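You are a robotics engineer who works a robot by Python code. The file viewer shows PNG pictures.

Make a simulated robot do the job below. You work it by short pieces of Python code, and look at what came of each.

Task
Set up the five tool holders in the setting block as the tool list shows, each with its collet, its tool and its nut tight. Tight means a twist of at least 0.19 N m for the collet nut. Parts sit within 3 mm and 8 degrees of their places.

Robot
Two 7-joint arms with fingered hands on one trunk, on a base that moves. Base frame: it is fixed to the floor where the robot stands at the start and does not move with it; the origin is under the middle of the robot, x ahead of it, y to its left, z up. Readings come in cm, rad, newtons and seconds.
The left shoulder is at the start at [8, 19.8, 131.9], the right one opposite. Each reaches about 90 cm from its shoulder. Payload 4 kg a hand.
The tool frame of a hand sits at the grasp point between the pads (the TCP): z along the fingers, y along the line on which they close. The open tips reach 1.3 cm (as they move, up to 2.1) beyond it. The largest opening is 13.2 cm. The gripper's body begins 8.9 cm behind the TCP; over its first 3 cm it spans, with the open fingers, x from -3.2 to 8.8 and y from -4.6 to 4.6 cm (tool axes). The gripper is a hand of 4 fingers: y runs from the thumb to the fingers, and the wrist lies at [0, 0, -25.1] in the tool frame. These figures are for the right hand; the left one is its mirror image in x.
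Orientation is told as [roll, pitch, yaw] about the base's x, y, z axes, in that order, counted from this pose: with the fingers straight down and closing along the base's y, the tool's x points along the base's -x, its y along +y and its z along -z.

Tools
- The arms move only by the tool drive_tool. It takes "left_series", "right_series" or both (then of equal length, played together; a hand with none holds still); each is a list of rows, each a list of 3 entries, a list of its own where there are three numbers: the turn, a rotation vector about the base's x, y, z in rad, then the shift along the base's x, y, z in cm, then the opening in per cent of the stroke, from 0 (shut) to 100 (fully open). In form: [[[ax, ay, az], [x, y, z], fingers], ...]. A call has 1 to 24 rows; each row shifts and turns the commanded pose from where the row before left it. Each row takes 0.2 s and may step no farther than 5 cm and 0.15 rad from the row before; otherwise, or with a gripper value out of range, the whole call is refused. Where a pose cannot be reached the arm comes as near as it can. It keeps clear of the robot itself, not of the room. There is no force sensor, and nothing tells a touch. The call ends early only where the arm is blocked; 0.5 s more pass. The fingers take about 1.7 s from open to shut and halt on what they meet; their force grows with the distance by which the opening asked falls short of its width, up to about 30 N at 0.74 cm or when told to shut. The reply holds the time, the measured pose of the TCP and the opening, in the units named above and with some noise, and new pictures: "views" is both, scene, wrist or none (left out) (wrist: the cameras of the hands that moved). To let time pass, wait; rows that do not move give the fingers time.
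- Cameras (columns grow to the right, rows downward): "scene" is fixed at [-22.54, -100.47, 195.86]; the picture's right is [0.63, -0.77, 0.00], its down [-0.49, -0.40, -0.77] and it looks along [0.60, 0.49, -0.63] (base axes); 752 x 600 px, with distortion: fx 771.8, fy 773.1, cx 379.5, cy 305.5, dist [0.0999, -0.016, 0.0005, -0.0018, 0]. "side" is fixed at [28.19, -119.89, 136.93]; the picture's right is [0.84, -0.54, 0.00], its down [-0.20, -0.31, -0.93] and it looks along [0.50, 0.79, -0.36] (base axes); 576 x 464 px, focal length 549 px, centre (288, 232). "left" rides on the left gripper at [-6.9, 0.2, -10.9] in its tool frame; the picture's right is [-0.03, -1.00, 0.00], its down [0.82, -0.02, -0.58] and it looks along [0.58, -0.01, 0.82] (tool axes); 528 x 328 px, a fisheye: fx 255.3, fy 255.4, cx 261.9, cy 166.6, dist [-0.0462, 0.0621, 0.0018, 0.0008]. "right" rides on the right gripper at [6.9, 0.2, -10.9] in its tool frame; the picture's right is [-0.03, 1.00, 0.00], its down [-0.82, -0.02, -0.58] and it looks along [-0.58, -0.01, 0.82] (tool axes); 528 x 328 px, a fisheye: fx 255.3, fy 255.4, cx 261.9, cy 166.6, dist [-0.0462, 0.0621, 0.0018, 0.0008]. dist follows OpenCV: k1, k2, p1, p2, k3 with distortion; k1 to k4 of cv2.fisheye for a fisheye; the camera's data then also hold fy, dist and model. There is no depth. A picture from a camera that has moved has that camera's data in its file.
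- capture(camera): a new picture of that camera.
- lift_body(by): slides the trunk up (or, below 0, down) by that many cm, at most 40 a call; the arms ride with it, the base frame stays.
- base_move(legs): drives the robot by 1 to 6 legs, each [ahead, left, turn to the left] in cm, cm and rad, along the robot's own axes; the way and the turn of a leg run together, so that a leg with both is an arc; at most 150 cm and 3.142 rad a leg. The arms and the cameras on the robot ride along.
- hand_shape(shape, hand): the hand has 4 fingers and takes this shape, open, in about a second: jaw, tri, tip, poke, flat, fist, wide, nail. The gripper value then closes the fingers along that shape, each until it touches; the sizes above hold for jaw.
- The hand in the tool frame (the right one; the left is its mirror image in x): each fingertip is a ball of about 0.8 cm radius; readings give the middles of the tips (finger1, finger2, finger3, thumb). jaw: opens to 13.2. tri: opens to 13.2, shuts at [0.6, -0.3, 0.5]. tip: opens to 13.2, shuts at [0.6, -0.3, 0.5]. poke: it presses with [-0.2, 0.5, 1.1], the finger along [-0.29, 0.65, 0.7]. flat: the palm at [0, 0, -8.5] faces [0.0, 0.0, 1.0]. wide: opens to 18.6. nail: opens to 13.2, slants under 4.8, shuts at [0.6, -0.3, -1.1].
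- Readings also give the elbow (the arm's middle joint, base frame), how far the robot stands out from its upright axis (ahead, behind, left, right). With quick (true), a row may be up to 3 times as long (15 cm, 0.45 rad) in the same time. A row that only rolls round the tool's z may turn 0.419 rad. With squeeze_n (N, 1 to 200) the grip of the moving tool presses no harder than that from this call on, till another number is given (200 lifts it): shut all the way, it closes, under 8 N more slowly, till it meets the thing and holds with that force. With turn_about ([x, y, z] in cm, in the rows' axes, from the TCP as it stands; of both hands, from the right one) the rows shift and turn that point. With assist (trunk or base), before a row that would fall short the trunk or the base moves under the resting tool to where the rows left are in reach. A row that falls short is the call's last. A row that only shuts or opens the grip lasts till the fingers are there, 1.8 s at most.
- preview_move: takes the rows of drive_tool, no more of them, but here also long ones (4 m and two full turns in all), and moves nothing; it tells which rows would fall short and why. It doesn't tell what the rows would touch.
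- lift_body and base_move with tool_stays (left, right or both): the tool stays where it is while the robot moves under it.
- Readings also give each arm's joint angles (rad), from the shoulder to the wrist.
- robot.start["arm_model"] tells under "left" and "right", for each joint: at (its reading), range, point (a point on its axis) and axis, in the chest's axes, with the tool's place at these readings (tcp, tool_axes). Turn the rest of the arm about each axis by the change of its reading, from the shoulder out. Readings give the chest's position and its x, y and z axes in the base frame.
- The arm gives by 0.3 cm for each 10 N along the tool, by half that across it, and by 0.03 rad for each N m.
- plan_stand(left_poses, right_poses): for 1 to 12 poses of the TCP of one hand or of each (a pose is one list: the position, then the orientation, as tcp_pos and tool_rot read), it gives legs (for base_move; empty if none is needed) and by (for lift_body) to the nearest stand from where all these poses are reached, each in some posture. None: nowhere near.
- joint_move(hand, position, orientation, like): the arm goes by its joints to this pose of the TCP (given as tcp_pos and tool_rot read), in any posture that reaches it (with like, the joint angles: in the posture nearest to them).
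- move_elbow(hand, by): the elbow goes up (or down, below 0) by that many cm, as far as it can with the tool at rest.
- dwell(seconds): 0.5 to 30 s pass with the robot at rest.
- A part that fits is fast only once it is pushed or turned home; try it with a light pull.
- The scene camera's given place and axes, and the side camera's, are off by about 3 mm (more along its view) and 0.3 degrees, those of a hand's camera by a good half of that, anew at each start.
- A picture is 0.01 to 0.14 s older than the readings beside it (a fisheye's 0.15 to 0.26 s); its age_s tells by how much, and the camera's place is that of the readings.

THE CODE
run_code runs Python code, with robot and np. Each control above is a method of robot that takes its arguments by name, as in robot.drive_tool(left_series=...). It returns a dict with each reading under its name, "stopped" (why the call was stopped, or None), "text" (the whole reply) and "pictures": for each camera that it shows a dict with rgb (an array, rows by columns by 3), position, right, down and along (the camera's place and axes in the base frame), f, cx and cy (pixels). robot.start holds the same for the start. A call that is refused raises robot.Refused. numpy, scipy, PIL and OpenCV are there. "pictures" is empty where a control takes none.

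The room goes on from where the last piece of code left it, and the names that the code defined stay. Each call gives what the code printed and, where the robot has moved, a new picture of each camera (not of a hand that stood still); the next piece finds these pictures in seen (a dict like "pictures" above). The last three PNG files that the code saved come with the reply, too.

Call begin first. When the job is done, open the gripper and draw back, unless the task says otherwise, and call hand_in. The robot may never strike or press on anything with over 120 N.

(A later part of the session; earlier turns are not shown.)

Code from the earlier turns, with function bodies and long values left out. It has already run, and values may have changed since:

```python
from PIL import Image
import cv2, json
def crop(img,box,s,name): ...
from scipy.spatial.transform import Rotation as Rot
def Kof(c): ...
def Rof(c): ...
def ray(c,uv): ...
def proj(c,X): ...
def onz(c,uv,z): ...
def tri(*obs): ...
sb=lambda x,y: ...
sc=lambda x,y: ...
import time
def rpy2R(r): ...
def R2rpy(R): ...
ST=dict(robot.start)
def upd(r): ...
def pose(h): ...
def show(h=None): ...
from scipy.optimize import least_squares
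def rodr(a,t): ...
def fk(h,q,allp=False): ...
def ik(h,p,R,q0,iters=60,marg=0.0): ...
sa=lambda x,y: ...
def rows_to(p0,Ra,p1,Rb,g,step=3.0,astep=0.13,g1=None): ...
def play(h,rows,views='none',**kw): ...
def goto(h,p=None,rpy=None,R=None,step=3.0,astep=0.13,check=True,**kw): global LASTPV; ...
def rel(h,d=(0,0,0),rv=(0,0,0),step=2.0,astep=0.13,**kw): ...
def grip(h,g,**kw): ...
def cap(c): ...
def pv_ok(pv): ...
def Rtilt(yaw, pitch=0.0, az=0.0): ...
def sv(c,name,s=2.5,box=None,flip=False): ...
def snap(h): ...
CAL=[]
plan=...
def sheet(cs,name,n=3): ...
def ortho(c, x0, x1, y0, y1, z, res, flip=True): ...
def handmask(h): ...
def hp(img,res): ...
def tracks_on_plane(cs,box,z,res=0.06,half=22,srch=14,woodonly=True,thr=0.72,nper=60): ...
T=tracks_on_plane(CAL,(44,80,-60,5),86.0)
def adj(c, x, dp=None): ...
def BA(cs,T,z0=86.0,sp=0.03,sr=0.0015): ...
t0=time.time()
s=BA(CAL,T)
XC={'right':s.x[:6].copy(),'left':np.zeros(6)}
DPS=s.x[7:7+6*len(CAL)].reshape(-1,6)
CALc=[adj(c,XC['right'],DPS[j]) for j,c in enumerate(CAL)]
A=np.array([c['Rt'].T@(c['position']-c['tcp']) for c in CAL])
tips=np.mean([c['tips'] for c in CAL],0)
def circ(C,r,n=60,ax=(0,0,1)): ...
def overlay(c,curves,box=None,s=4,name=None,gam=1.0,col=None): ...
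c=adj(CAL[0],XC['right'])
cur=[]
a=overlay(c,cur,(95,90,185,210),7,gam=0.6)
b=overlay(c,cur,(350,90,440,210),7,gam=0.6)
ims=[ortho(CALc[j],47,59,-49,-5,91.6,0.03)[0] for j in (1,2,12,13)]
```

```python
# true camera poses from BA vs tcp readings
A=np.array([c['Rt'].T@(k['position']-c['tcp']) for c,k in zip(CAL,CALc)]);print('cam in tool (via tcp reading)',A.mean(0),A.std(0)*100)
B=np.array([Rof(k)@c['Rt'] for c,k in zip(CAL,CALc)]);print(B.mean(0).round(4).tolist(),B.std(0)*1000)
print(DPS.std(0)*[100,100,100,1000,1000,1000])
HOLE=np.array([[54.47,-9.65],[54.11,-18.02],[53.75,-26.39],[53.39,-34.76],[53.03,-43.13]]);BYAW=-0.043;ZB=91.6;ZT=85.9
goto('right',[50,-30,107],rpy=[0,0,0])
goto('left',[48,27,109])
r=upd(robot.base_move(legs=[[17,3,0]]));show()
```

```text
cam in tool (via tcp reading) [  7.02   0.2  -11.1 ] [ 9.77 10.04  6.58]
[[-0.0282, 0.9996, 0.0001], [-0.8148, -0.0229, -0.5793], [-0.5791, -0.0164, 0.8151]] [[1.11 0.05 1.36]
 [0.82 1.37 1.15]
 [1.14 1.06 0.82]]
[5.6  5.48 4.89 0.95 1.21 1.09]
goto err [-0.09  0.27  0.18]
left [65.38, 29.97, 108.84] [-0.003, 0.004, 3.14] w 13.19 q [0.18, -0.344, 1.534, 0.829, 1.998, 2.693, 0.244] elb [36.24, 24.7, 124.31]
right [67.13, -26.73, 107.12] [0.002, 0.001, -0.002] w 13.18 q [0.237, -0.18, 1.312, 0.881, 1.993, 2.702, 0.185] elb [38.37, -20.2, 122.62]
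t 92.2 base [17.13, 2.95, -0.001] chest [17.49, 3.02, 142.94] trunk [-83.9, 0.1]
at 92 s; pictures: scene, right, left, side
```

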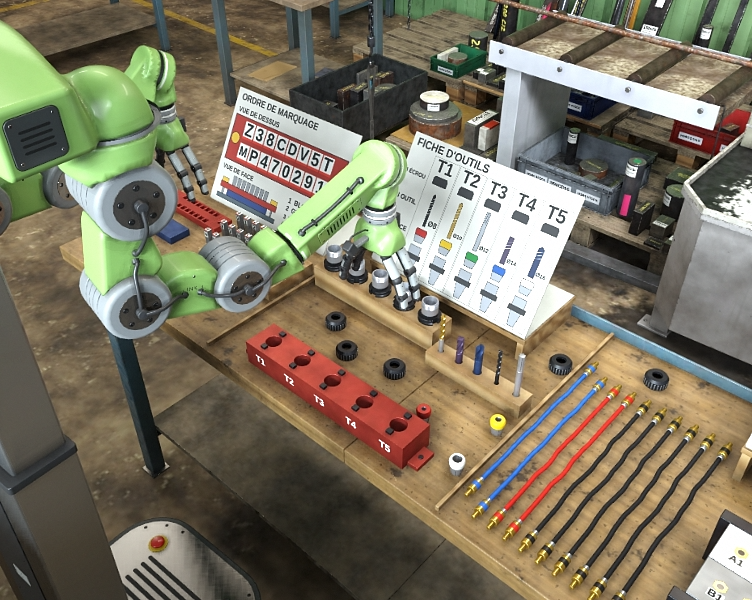

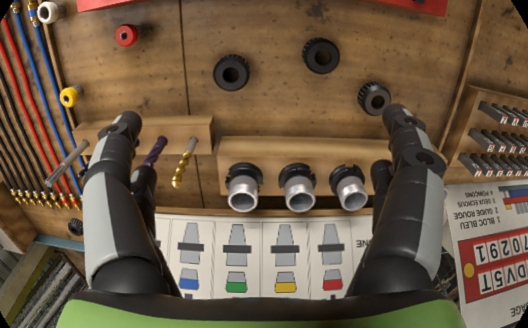

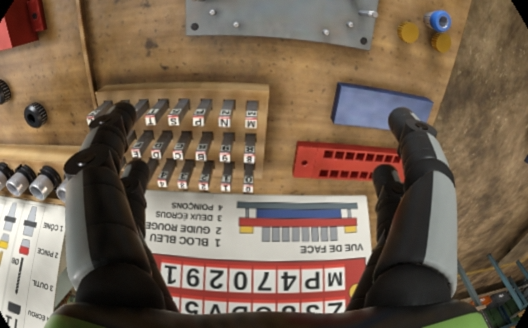

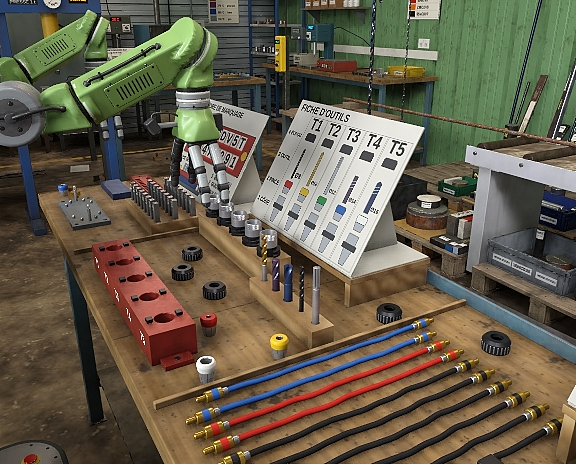

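```python
plan=[([76,-27,104],0,0),([78,-17,103],0,0),([78,-8,103],0,0),([78,-12,103],1.0,0),([78,-22,103],1.57,0),([76,-30,104],1.57,0),([78,-22,103],-0.5,0),([78,-14,103],-1.57,0),([76,-27,104],-1.57,0),([72,-42,105],-0.8,0),([74,-46,105],0,0.3),([68,-46,101],0,0.55),([70,-20,100],0,0.6)]
n0=len(CAL)
for p,yaw,t in plan:
    try:
        goto('right',p,R=Rtilt(yaw,t),astep=0.14) if p!=[70,-20,100] else (goto('right',[66,-40,105]),goto('right',[67,-20,104]),goto('right',p,R=Rtilt(yaw,t)))
    except RuntimeError as e: print(p,yaw,str(e)[:200]);continue
    CAL.append(snap('right'));print(ST['right_tcp_pos'],ST['right_tool_rot'],ST['right_joint angles'])
sheet(CAL[n0:n0+6],'a.png');sheet(CAL[n0+6:],'b.png')
```

```text
[75.91, -27.05, 103.98] [0.002, -0.001, -0.001] [0.202, 0.295, 0.817, 0.794, 2.197, 2.449, 0.426]
[78.1, -17.06, 102.95] [0.002, -0.001, -0.001] [0.009, 0.374, 0.695, 0.831, 2.21, 2.433, 0.63]
[77.88, -7.98, 103.07] [-0.003, 0.003, 0.003] [-0.166, 0.417, 0.637, 0.843, 2.201, 2.436, 0.796]
[78.08, -12.05, 102.99] [0.005, -0.001, 0.998] [-0.086, 0.354, 0.798, 0.703, 2.265, 2.356, -0.22]
[77.91, -21.89, 103.02] [-0.007, -0.006, 1.565] [0.101, 0.316, 0.902, 0.606, 2.314, 2.288, -0.927]
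[75.97, -30.07, 104.04] [0.001, -0.001, 1.575] [0.258, 0.295, 0.97, 0.572, 2.286, 2.323, -1.117]
[78.14, -21.9, 102.83] [-0.002, 0.008, -0.503] [0.099, 0.445, 0.545, 0.932, 2.162, 2.496, 0.993]
[78.03, -14.09, 103.01] [-0.005, -0.002, -1.564] [-0.051, 0.508, 0.36, 1.107, 2.068, 2.609, 2.114]
[76.05, -27.14, 104.02] [0.008, 0.001, -1.572] [0.201, 0.426, 0.476, 1.11, 2.018, 2.672, 1.817]
[71.78, -41.97, 105.09] [0.0, -0.001, -0.807] [0.497, 0.421, 0.639, 0.901, 2.107, 2.566, 0.846]
[74.09, -46.09, 104.96] [-0.005, -0.299, 0.006] [0.614, 0.346, 0.593, 1.065, 2.55, 2.178, 0.241]
[68.05, -45.86, 101.02] [0.003, -0.547, 0.001] [0.78, 0.028, 0.565, 1.454, 2.859, 2.002, 0.23]
[70.01, -20.14, 100.09] [0.002, -0.595, 0.0] [0.112, -0.326, 0.56, 1.815, 2.667, 1.751, 0.93]
at 125 s; pictures: scene, right, side, a.png, b.png
```

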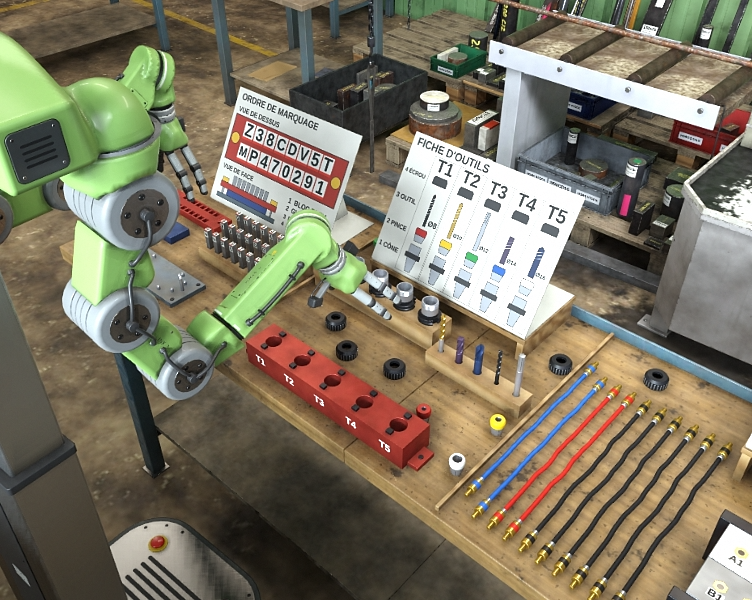

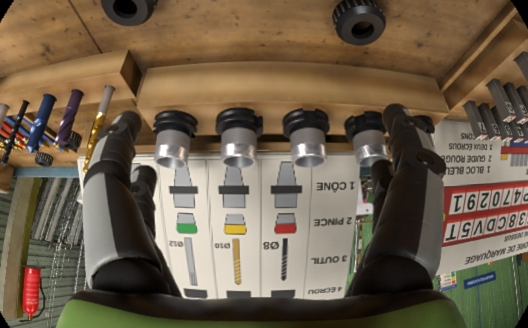

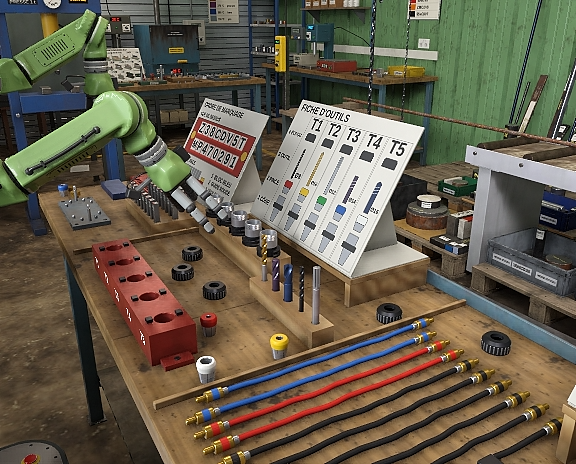

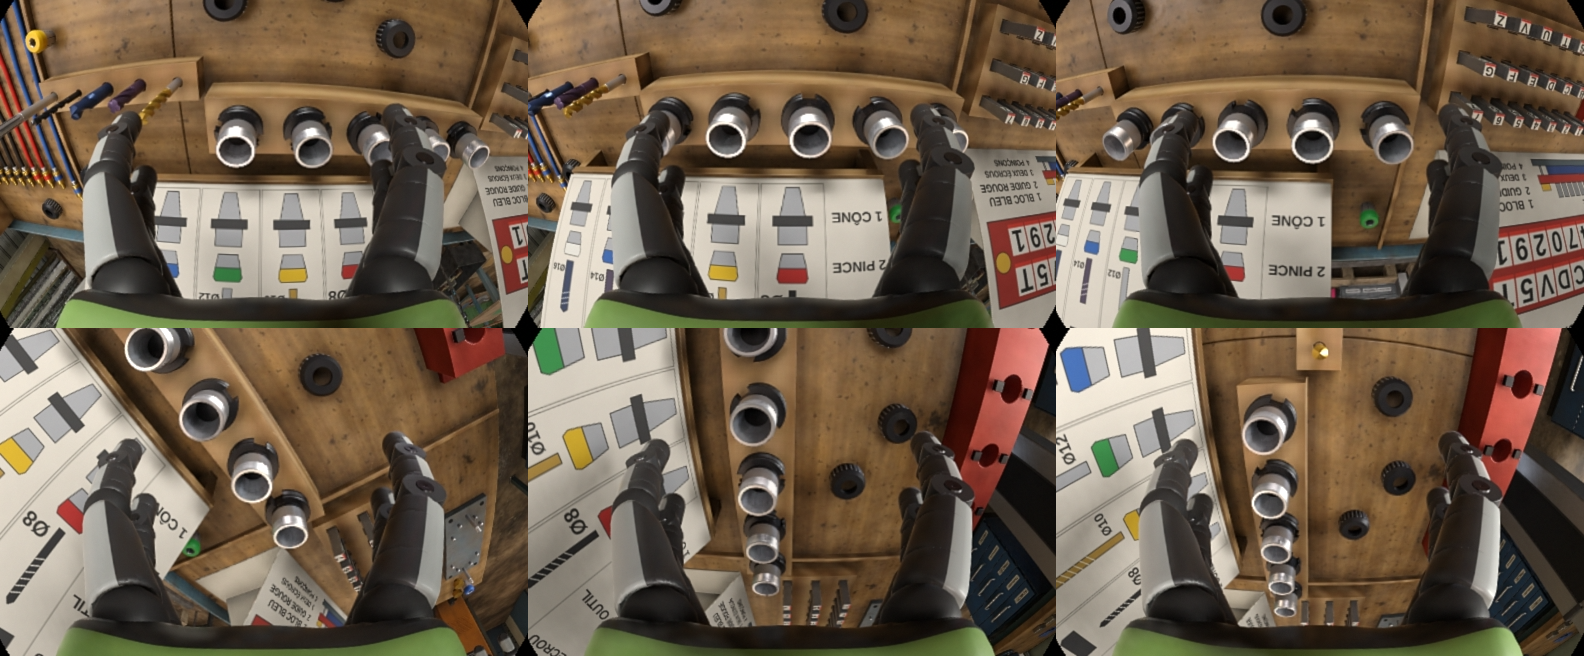

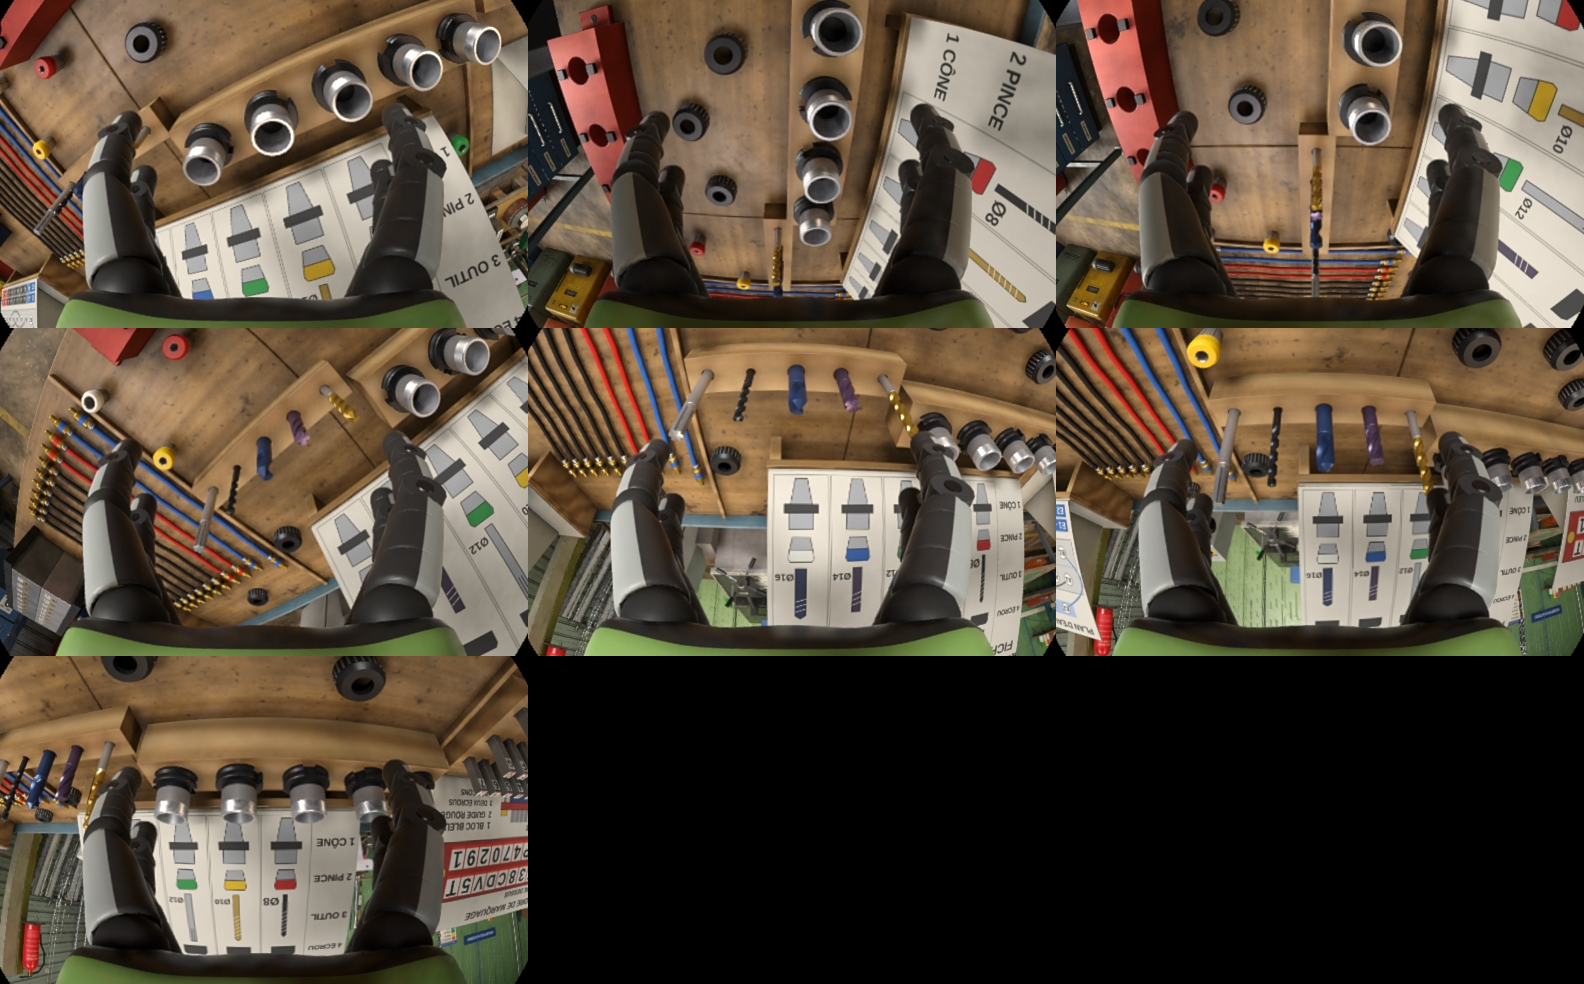

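```python
goto('right',[68,-22,105],rpy=[0,0,0])
CALa=[adj(c,XC['right']) for c in CAL]
T=tracks_on_plane(CALa,(44,84,-60,5),85.9)
print(len(T),np.bincount([j for t in T for j,_ in t[1]]))
s=BA(CAL,T,sp=0.06,sr=0.0012)
XC['right']=s.x[:6].copy();DPS=s.x[7:7+6*len(CAL)].reshape(-1,6);ZT=s.x[6]
CALc=[adj(c,XC['right'],DPS[j]) for j,c in enumerate(CAL)]
print(DPS[:17].mean(0),DPS[17:].mean(0),DPS.std(0)*[100,100,100,1000,1000,1000])
A=np.array([c['Rt'].T@(k['position']-c['tcp']) for c,k in zip(CAL,CALc)]);print('cam in tool (via tcp reading)',A.mean(0),A.std(0)*100)
HR=np.array([[80.9,-2.8],[80.8,-9.6],[80.6,-16.5],[80.4,-23.3],[80.2,-30.1]])
def zoom(c,X,half,s,curves=[],gam=0.6,**kw):
    u=np.round(proj(c,X)).astype(int);return overlay(c,curves,(u[0]-half,u[1]-half,u[0]+half,u[1]+half),s,gam=gam,**kw)
def grid(ims,n,name):
    ims=list(ims)
    while len(ims)%n:ims.append(np.zeros_like(ims[0]))
    Image.fromarray(np.vstack([np.hstack(ims[i:i+n]) for i in range(0,len(ims),n)])).save(name)
views=[(19,20,21),(19,24,20),(18,24,20),(18,25,21),(17,25,22)]
grid([zoom(CALc[views[i][k]],[*HR[i],94],40,4,[circ([*HR[i],96.4],1.6)]) for k in range(3) for i in range(5)],5,'a.png')
```

```text
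222 [ 82  99  82 107  77  72  71 127 155  70  83  90  74  79  49 101  73  95  79  73  52  76  89  71  55  73  59  34  63  70]
median px 0.07520489354933346 x [ 0.09  0.04 -0.42] [ 2.19  2.35 -3.11] z 86.06504822467132 sd [0.02 0.06 0.08 0.45 0.73 0.82 0.1 ]
[-0.01  0.   -0.02  0.    0.    0.  ] [ 0.   -0.02  0.02 -0.    0.   -0.  ] [6.7  6.7  5.26 0.83 0.56 1.11]
cam in tool (via tcp reading) [  7.02   0.2  -11.24] [8.28 9.75 6.51]
at 127 s; pictures: scene, right, side, a.png
```

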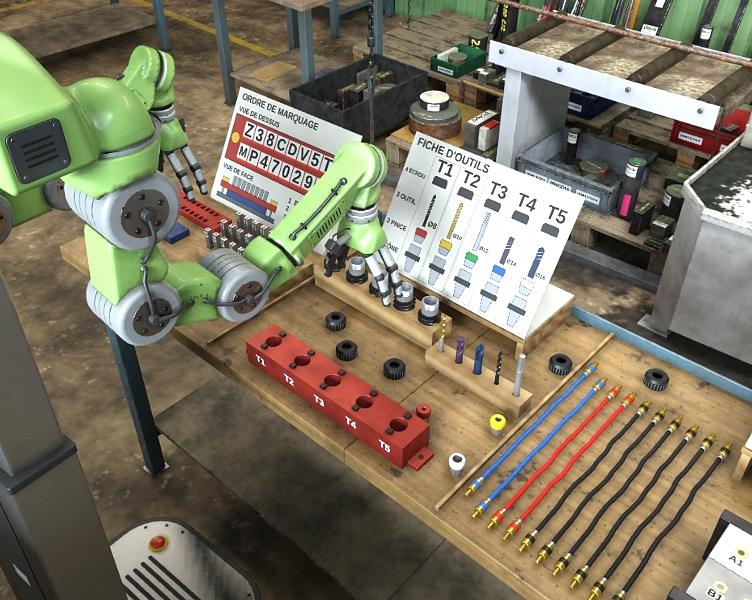

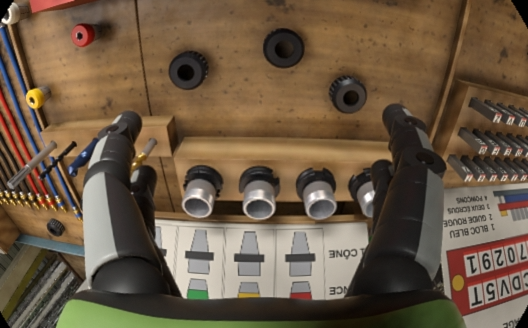

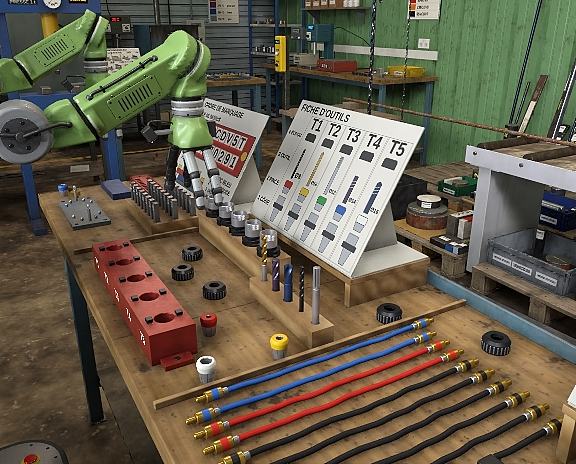

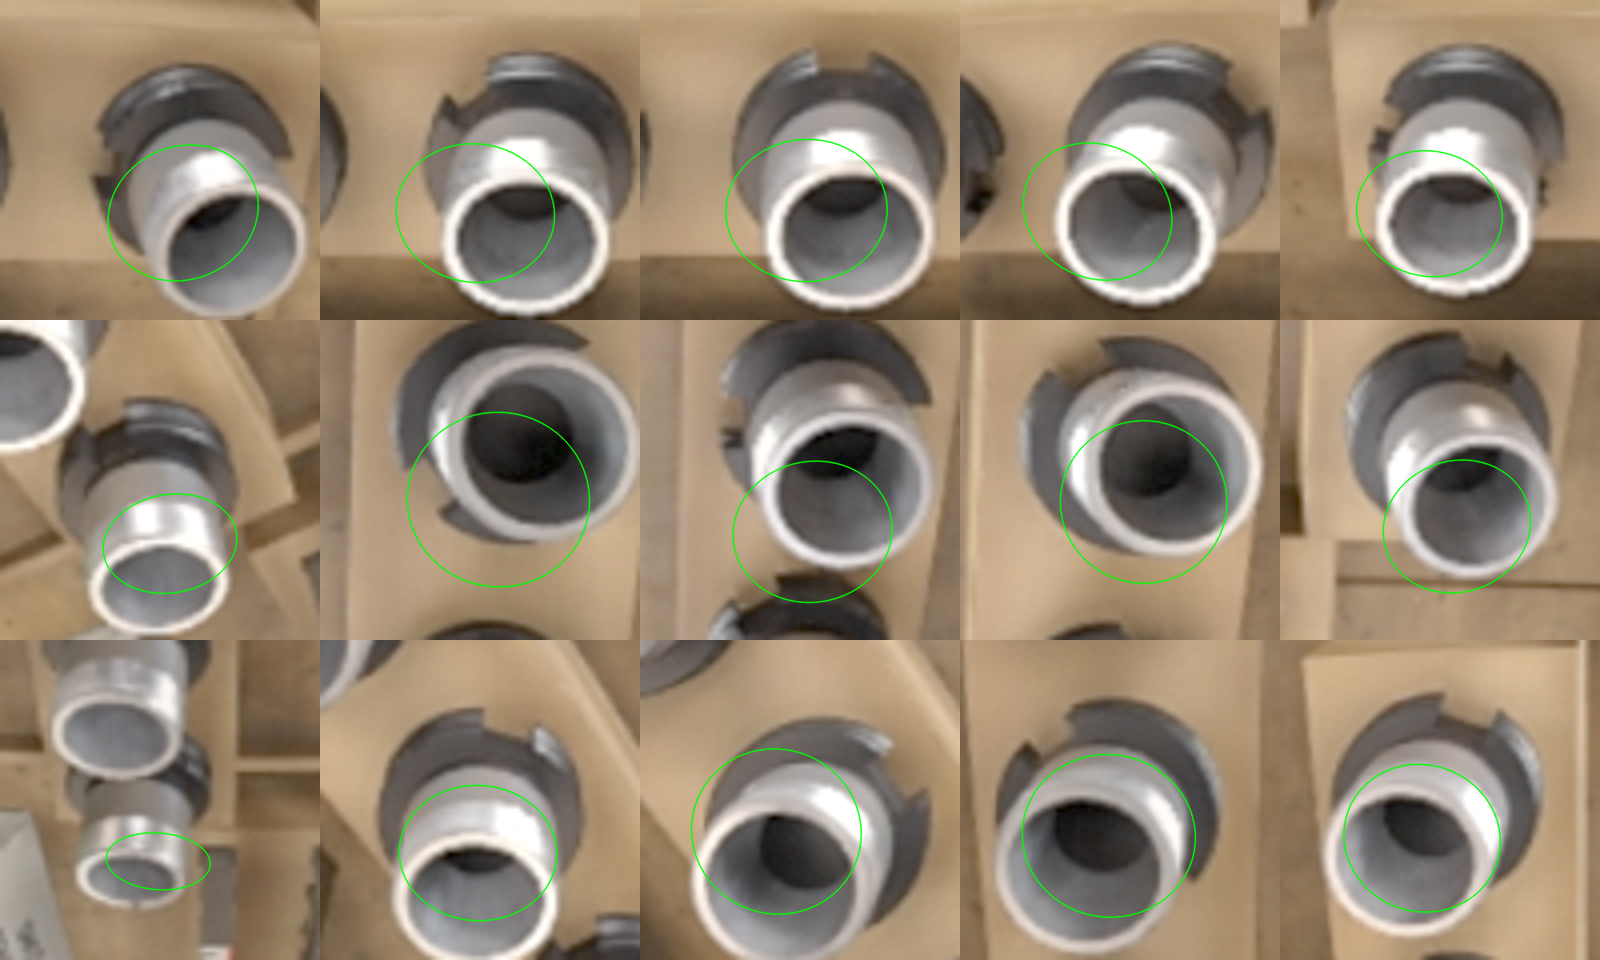

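```python
from scipy.optimize import minimize
from scipy.ndimage import map_coordinates
def gray(c,sig=0.0,ch=None):
    g=c['rgb'].astype(np.float32);g=g.mean(2) if ch is None else g@np.array(ch,np.float32)
    return cv2.GaussianBlur(g,(0,0),sig) if sig>0 else g
def samp(g,uv): return map_coordinates(g,[uv[:,1],uv[:,0]],order=1,mode='nearest')
def fitring(cs,X0,r0,w=0.2,fixz=False,fixr=False,srch=1.0,mode='ridge',ch=None):
    # ridge: bright thin ring; 'in': brighter inside; 'out': brighter outside
    gs=[gray(c,0.5,ch) for c in cs];t=np.linspace(0,2*np.pi,48,endpoint=False);U=np.c_[np.cos(t),np.sin(t),0*t]
    def sc(v):
        tot=0
        for c,g in zip(cs,gs):
            m=[samp(g,proj(c,v[:3]+U*(v[3]+d))) for d in (-w,0,w)]
            e={'ridge':np.minimum(m[1]-m[0],m[1]-m[2])*0.5+(m[1]-0.5*(m[0]+m[2]))*0.5,'in':m[0]-m[2],'out':m[2]-m[0]}[mode]
            tot+=np.mean(np.sign(e)*np.abs(e)**0.7)
        return -tot/len(cs)
    best=np.r_[X0,r0].astype(float)
    if srch>0:
        st=np.arange(-srch,srch+.01,0.15)
        best=min((np.r_[X0[0]+a,X0[1]+b,X0[2],r0] for a in st for b in st),key=sc)
    free=[0,1]+([] if fixz else [2])+([] if fixr else [3])
    def f(u):
        v=best.copy();v[free]=u;return sc(v)
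    u0=best[free];o=minimize(f,u0,method='Nelder-Mead',options=dict(initial_simplex=np.r_[[u0],u0+0.08*np.eye(len(free))],xatol=2e-3,fatol=1e-3))
    v=best.copy();v[free]=o.x;return v,-o.fun
HV=[(19,20),(19,24,20),(18,24,20,19),(18,25,21,17),(17,25,22,23)]
H=[]
for i in range(5):
    v,q=fitring([CALc[j] for j in HV[i]],[HR[i][0]+0.6,HR[i][1]+0.7,96.6],1.48);print(v,q);H.append(v)
H=np.array(H);HR=H[:,:2]
def topview(c,xy,z,half=3.2,res=0.02,gam=0.6,rs=(),angs=()):
    im=ortho(c,xy[0]-half,xy[0]+half,xy[1]-half,xy[1]+half,z,res)[0];im=(255*(im/255.)**gam).astype(np.uint8);n=int(round(2*half/res));im=np.ascontiguousarray(im[:n,:n])
    m=half/res
    for r in rs: cv2.circle(im,(int(m*16),int(m*16)),int(r/res*16),(0,255,0),1,cv2.LINE_AA,4)
    for a in angs: cv2.line(im,(int(m+np.sin(a)*m),int(m+np.cos(a)*m)),(int(m-np.sin(a)*m),int(m-np.cos(a)*m)),(255,0,255),1,cv2.LINE_AA)
    return im
grid([topview(CALc[views[i][k]],HR[i],93.2,rs=[2.3]) for k in range(3) for i in range(5)],5,'a.png')
c=CALc[29];cur=[circ([*HR[3],z],r) for z,r in [(H[3,2],1.6),(95.4,1.6),(93.2,2.3),(92.2,2.3),(91.2,2.3)]]
zoom(c,[*HR[3],94],45,10,cur,name='b.png')
```

```text
[81.91 -1.57 96.2   1.59] 15.312366485595703
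[81.58 -8.61 96.23  1.58] 19.626951217651367
[ 81.26 -15.62  96.26   1.57] 19.36675453186035
[ 80.96 -22.62  96.24   1.58] 16.883729934692383
[ 80.6  -29.61  96.3    1.58] 16.467435836791992
at 127 s; pictures: a.png, b.png
```

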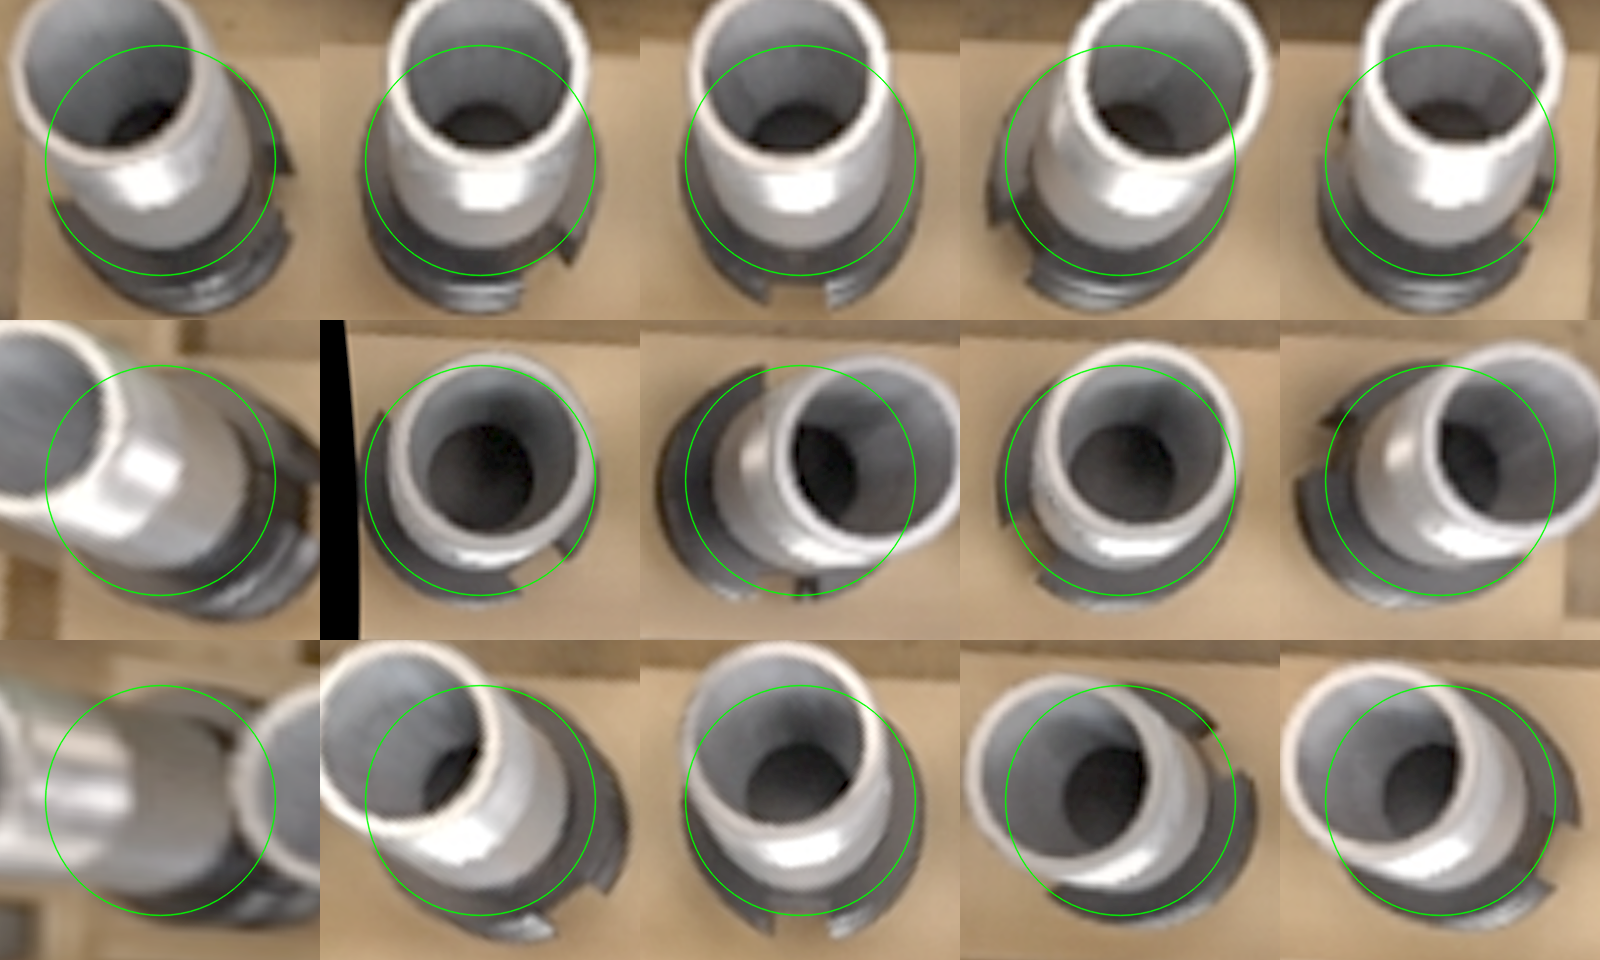

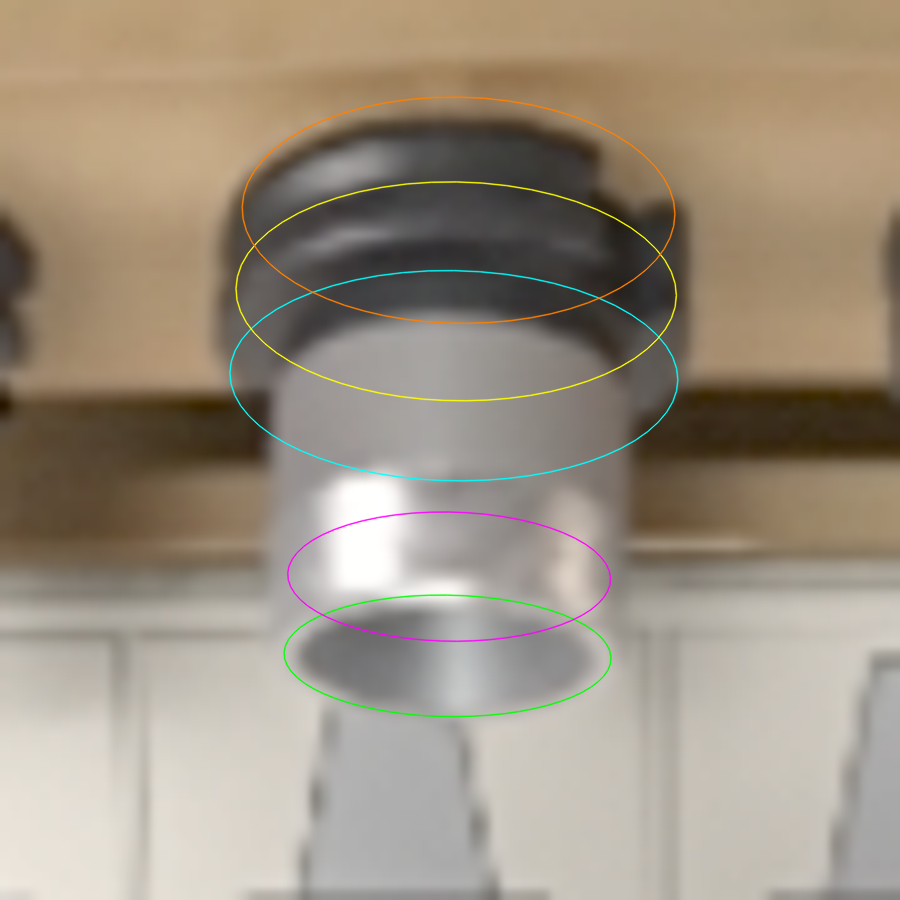

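```python
def slotcurve(xy,z,a,w=0.65,r0=1.85,r1=2.45):
    out=[]
    for sg in (1,-1):
        u=sg*np.array([np.cos(a),np.sin(a),0]);v=np.array([-u[1],u[0],0]);C=np.array([*xy,z]);e=np.sqrt(r1**2-w**2)
        out.append(np.array([C+u*e+v*w,C+u*r0+v*w,C+u*r0-v*w,C+u*e-v*w]))
    return out
def flange(xy,z,a,w=0.65,r1=2.45):
    cur=slotcurve(xy,z,a,w,r1=r1);d=np.arcsin(w/r1)
    for b in (a,a+np.pi):
        t=np.linspace(b+d,b+np.pi-d,30);cur.append(np.c_[xy[0]+r1*np.cos(t),xy[1]+r1*np.sin(t),0*t+z])
    return cur
SA=np.radians([78,40,2,-55,72.])
vv=[(19,20,23),(19,24,20),(18,24,20),(18,25,21),(17,25,22)]
grid([zoom(CALc[vv[i][k]],[*HR[i],93],32,5,flange(HR[i],92.95,SA[i])+flange(HR[i],91.55,SA[i])[:2],col=(0,255,0)) for k in range(3) for i in range(5)],5,'a.png')
```

```text
at 127 s; pictures: a.png
```

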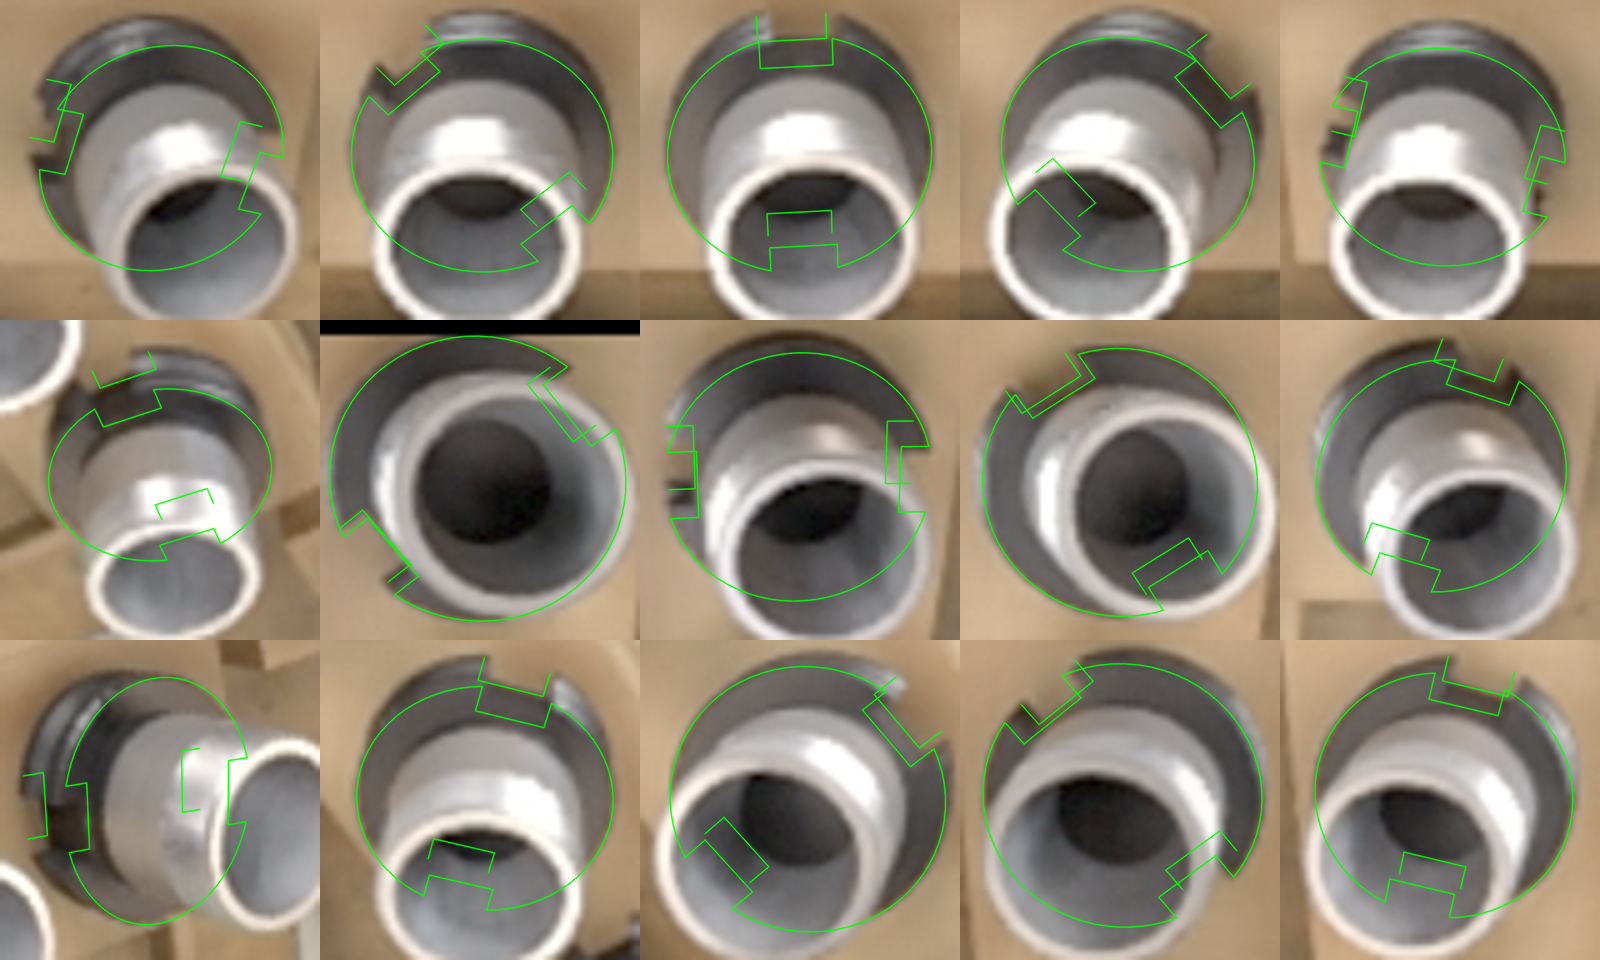

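```python
def flange_poly(a,w,r1,r0=1.87):
    d=np.arcsin(w/r1);P_=[]
    for b in (a,a+np.pi):
        u=np.array([np.cos(b),np.sin(b)]);v=np.array([-u[1],u[0]])
        P_+= [u*r0-v*w,u*r0+v*w]
        t=np.linspace(b+d,b+np.pi-d,24);P_+=list(np.c_[r1*np.cos(t),r1*np.sin(t)])
    return np.array(P_)
def sil(c,prisms,u0,half,ss=4):
    im=np.zeros((2*half*ss,2*half*ss),np.uint8)
    for bot,top in prisms:
        a,b=[np.round(((proj(c,k)-(u0-half)+0.5)*ss-0.5)*16).astype(np.int32) for k in (bot,top)]
        cv2.fillPoly(im,[a],255,cv2.LINE_8,4);cv2.fillPoly(im,[b],255,cv2.LINE_8,4)
        for i in range(len(a)): cv2.fillConvexPoly(im,np.array([a[i-1],a[i],b[i],b[i-1]]),255,cv2.LINE_8,4)
    return cv2.GaussianBlur(cv2.resize(im.astype(np.float32)/255,(2*half,2*half),interpolation=cv2.INTER_AREA),(0,0),0.6)
def holder_prisms(xy,ztop,a,w=0.65,r1=2.45,d0=4.7,d1=3.3):
    Pf=flange_poly(a,w,r1)+xy;n=len(Pf)
    return [(np.c_[Pf,np.full(n,ztop-d0)],np.c_[Pf,np.full(n,ztop-d1)]),(circ([*xy,ztop-d1],1.76,24),circ([*xy,ztop],1.76,24))]
def notwood(c,u0,half):
    f=c['rgb'].astype(np.float32);g=(f[...,0]-f[...,2]);g=np.pad(g,60,mode='edge')
    g=g[60+u0[1]-half:60+u0[1]+half,60+u0[0]-half:60+u0[0]+half];return g
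def slot_cost(i,a,js,cs=None,xy=None,**kw):
    tot=0
    for j in js:
        c=CALc[j];u0=np.round(proj(c,[*HR[i],92.5])).astype(int);half=30
        m=sil(c,holder_prisms(HR[i],96.25,a,**kw),u0,half);g=gray(c);g=np.pad(g,60,mode='edge')[60+u0[1]-half:60+u0[1]+half,60+u0[0]-half:60+u0[0]+half]
        w=notwood(c,u0,half);ref=np.percentile(w,80);o=np.clip((ref*0.85-w)/(ref*0.7),0,1)
        tot+=np.sum((m-o)**2)
    return tot
VS=[(19,20,23,18),(19,24,20,18),(18,24,20,19,23),(18,25,21,17,23),(17,25,22,23,26)]
kw=dict(w=0.65,r1=2.45,d0=4.7,d1=3.3)
for it in range(2):
    for i in range(5):
        aa=SA[i]+np.radians(np.arange(-8,8.1,1));cs_=np.array([[slot_cost(i,a,[j],**kw) for a in aa] for j in VS[i]])
        tot=cs_.sum(0);k=np.clip(tot.argmin(),2,len(aa)-3);pf=np.polyfit(aa[k-2:k+3],tot[k-2:k+3],2);SA[i]=-pf[1]/2/pf[0]
        print(i,np.degrees(SA[i]).round(1),np.degrees(aa[cs_.argmin(1)]).round(0))
    if it==0:
        o=minimize(lambda v:sum(slot_cost(i,SA[i],VS[i][:3],w=v[0],r1=v[1],d0=v[2],d1=v[3]) for i in range(5)),[0.65,2.45,4.7,3.3],method='Nelder-Mead',options=dict(maxfev=80))
        kw=dict(zip(['w','r1','d0','d1'],o.x));print(kw)
grid([zoom(CALc[vv[i][k]],[*HR[i],93],32,5,flange(HR[i],96.25-kw['d1'],SA[i],kw['w'],kw['r1'])+flange(HR[i],96.25-kw['d0'],SA[i],kw['w'],kw['r1'])[:2],col=(0,255,0)) for k in range(3) for i in range(5)],5,'a.png')
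HOLEFIT=[fitring([CALc[j] for j in js],[*HOLE[i],91.7],1.65,w=0.1,mode='out',srch=0,ch=[1,0,0])[0] for i,js in enumerate([(1,2,3,4),(1,2,3,4,13),(1,2,4,13,5),(1,2,5,12,13,16),(0,1,12,11,16,6)])]
print(np.array(HOLEFIT))
```

```text
0 88.2 [86. 86. 86. 86.]
1 37.8 [37. 38. 38. 37.]
2 -3.0 [-4. -2. -3. -3. -4.]
3 -57.1 [-56. -57. -58. -57. -56.]
4 66.9 [67. 67. 68. 65. 67.]
{'w': np.float64(0.6514471063133331), 'r1': np.float64(2.435103384115801), 'd0': np.float64(4.7748807541727185), 'd1': np.float64(3.597714302003502)}
0 87.4 [88. 86. 87. 96.]
1 37.9 [38. 38. 38. 38.]
2 -3.1 [-4. -2. -3. -2. -4.]
3 -57.3 [-57. -58. -57. -57. -57.]
4 67.6 [68. 67. 67. 67. 67.]
[[ 54.41  -9.6   91.62   1.6 ]
 [ 54.05 -18.03  91.63   1.61]
 [ 53.68 -26.43  91.61   1.61]
 [ 53.31 -34.81  91.63   1.62]
 [ 52.94 -43.2   91.61   1.61]]
at 127 s; pictures: a.png
```

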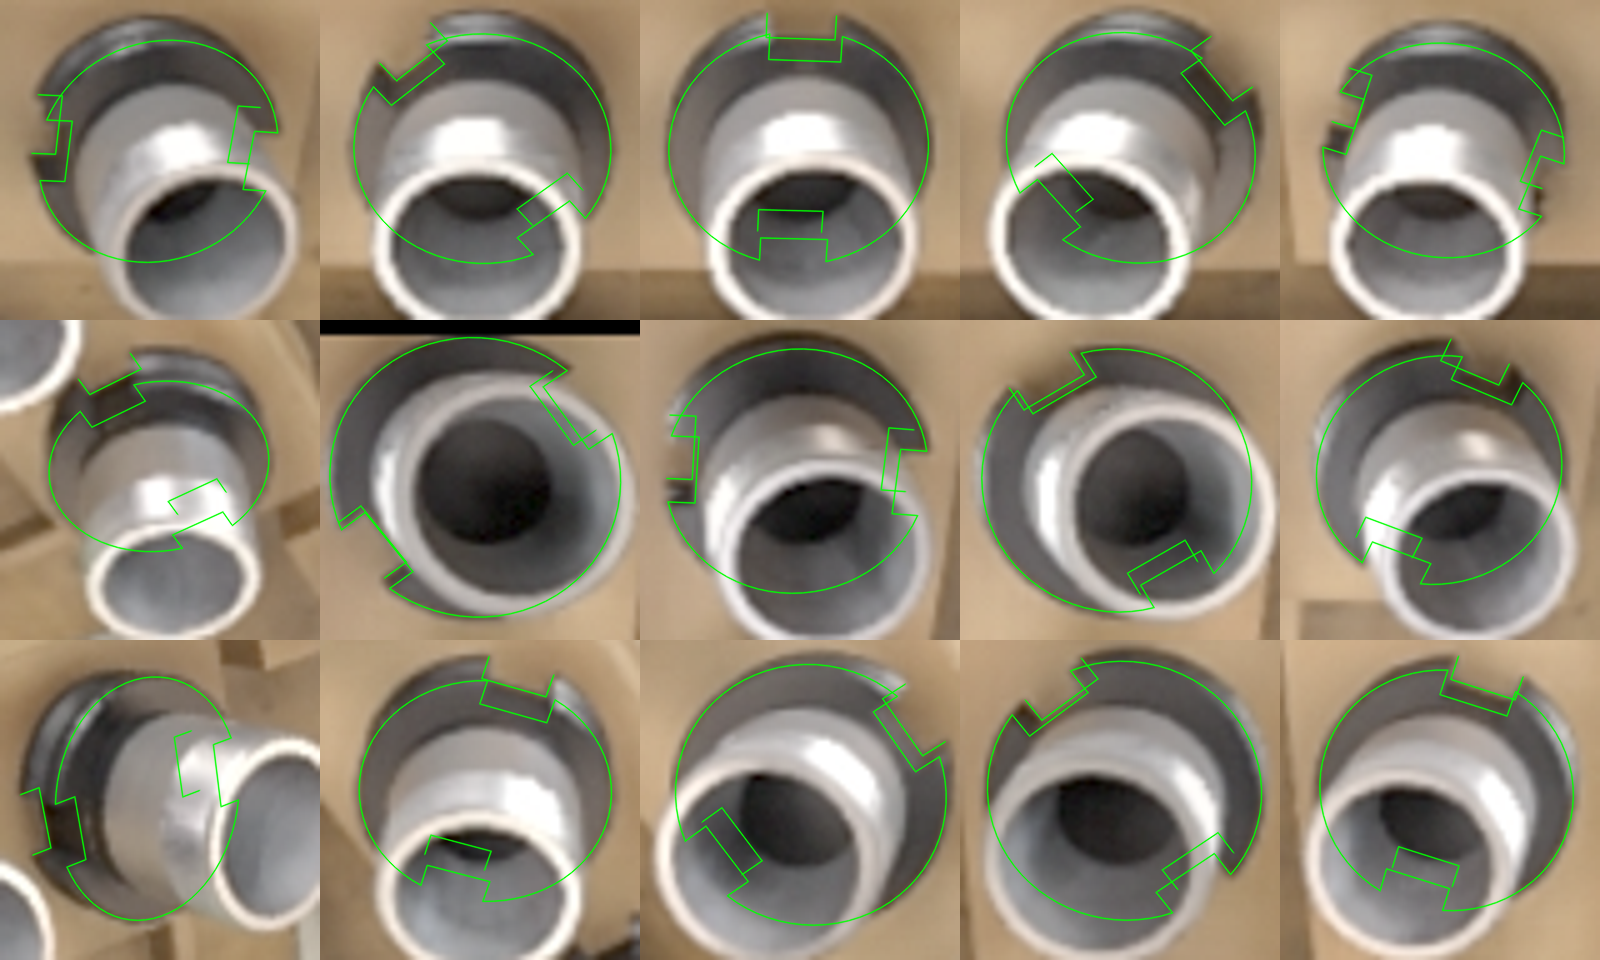

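```python
HOLE=np.array(HOLEFIT)[:,:2];ZB=91.62;BYAW=-0.0437
def toolplane(c,xp,res=0.025,yr=9,z0=-9,z1=3,gam=0.6):
    ys=np.arange(-yr,yr,res);zs=np.arange(z0,z1,res);Z,Y=np.meshgrid(zs,ys,indexing='ij')
    Pw=c['tcp']+np.c_[np.full(Y.size,xp),Y.ravel(),Z.ravel()]@c['Rt'].T
    uv=proj(c,Pw).astype(np.float32).reshape(Y.shape+(2,));im=cv2.remap(c['rgb'],uv[...,0],uv[...,1],cv2.INTER_CUBIC);im=(255*(im/255.)**gam).astype(np.uint8)
    for y in range(-yr,yr+1):
        for z in range(z0,z1+1): cv2.circle(im,(int((y+yr)/res),int((z-z0)/res)),2 if (y and z) else 3,(0,255,0) if (y and z) else (255,0,255),-1)
    return im
CAMT={'right':(np.array([c['Rt'].T@(k['position']-c['tcp']) for c,k in zip(CAL,CALc)]).mean(0),Rot.from_matrix(np.array([Rof(k)@c['Rt'] for c,k in zip(CAL,CALc)])).mean().as_matrix())}
print(CAMT)
def fixcam(c):
    # calibrated camera; tcp made consistent with it (average of both readings)
    h=c['hand'];d=adj(c,XC[h]);t,Rc=CAMT[h]
    Rt=Rot.from_matrix(np.array([Rc.T@Rof(d),c['Rt'].T])).mean().as_matrix().T
    tcp=0.6*(d['position']-Rt@t)+0.4*c['tcp']
    d['tcp']=tcp;d['Rt']=Rt;d['position']=tcp+Rt@t;d['right'],d['down'],d['along']=Rc@Rt.T;return d
goto('right',[68,-20,105])
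ims=[]
for g in [50,35,25,8]:
    grip('right',g);c=fixcam(snap('right'));print(g,ST['right_grip_width'],ST['right_fingertips']);ims.append(toolplane(c,1.8))
grid(ims,2,'a.png')
```

```text
{'right': (array([  7.02,   0.2 , -11.24]), array([[-0.03,  1.  ,  0.  ],
       [-0.81, -0.02, -0.58],
       [-0.58, -0.02,  0.82]]))}
50 6.61 [[1.85, 4.14, 0.47], [-1.74, 4.06, 0.49], [-1.78, -4.13, 0.51], [1.8, -4.16, 0.46]]
35 4.65 [[1.79, 3.08, 0.52], [-1.76, 3.08, 0.49], [-1.87, -3.15, 0.56], [1.77, -3.12, 0.48]]
25 3.32 [[1.85, 2.3, 0.53], [-1.81, 2.35, 0.51], [-1.8, -2.38, 0.53], [1.75, -2.44, 0.53]]
8 1.1 [[1.8, 1.36, 0.43], [-1.8, 1.29, 0.57], [-1.84, -1.25, 0.5], [1.75, -1.35, 0.49]]
at 135 s; pictures: scene, right, side, a.png
```

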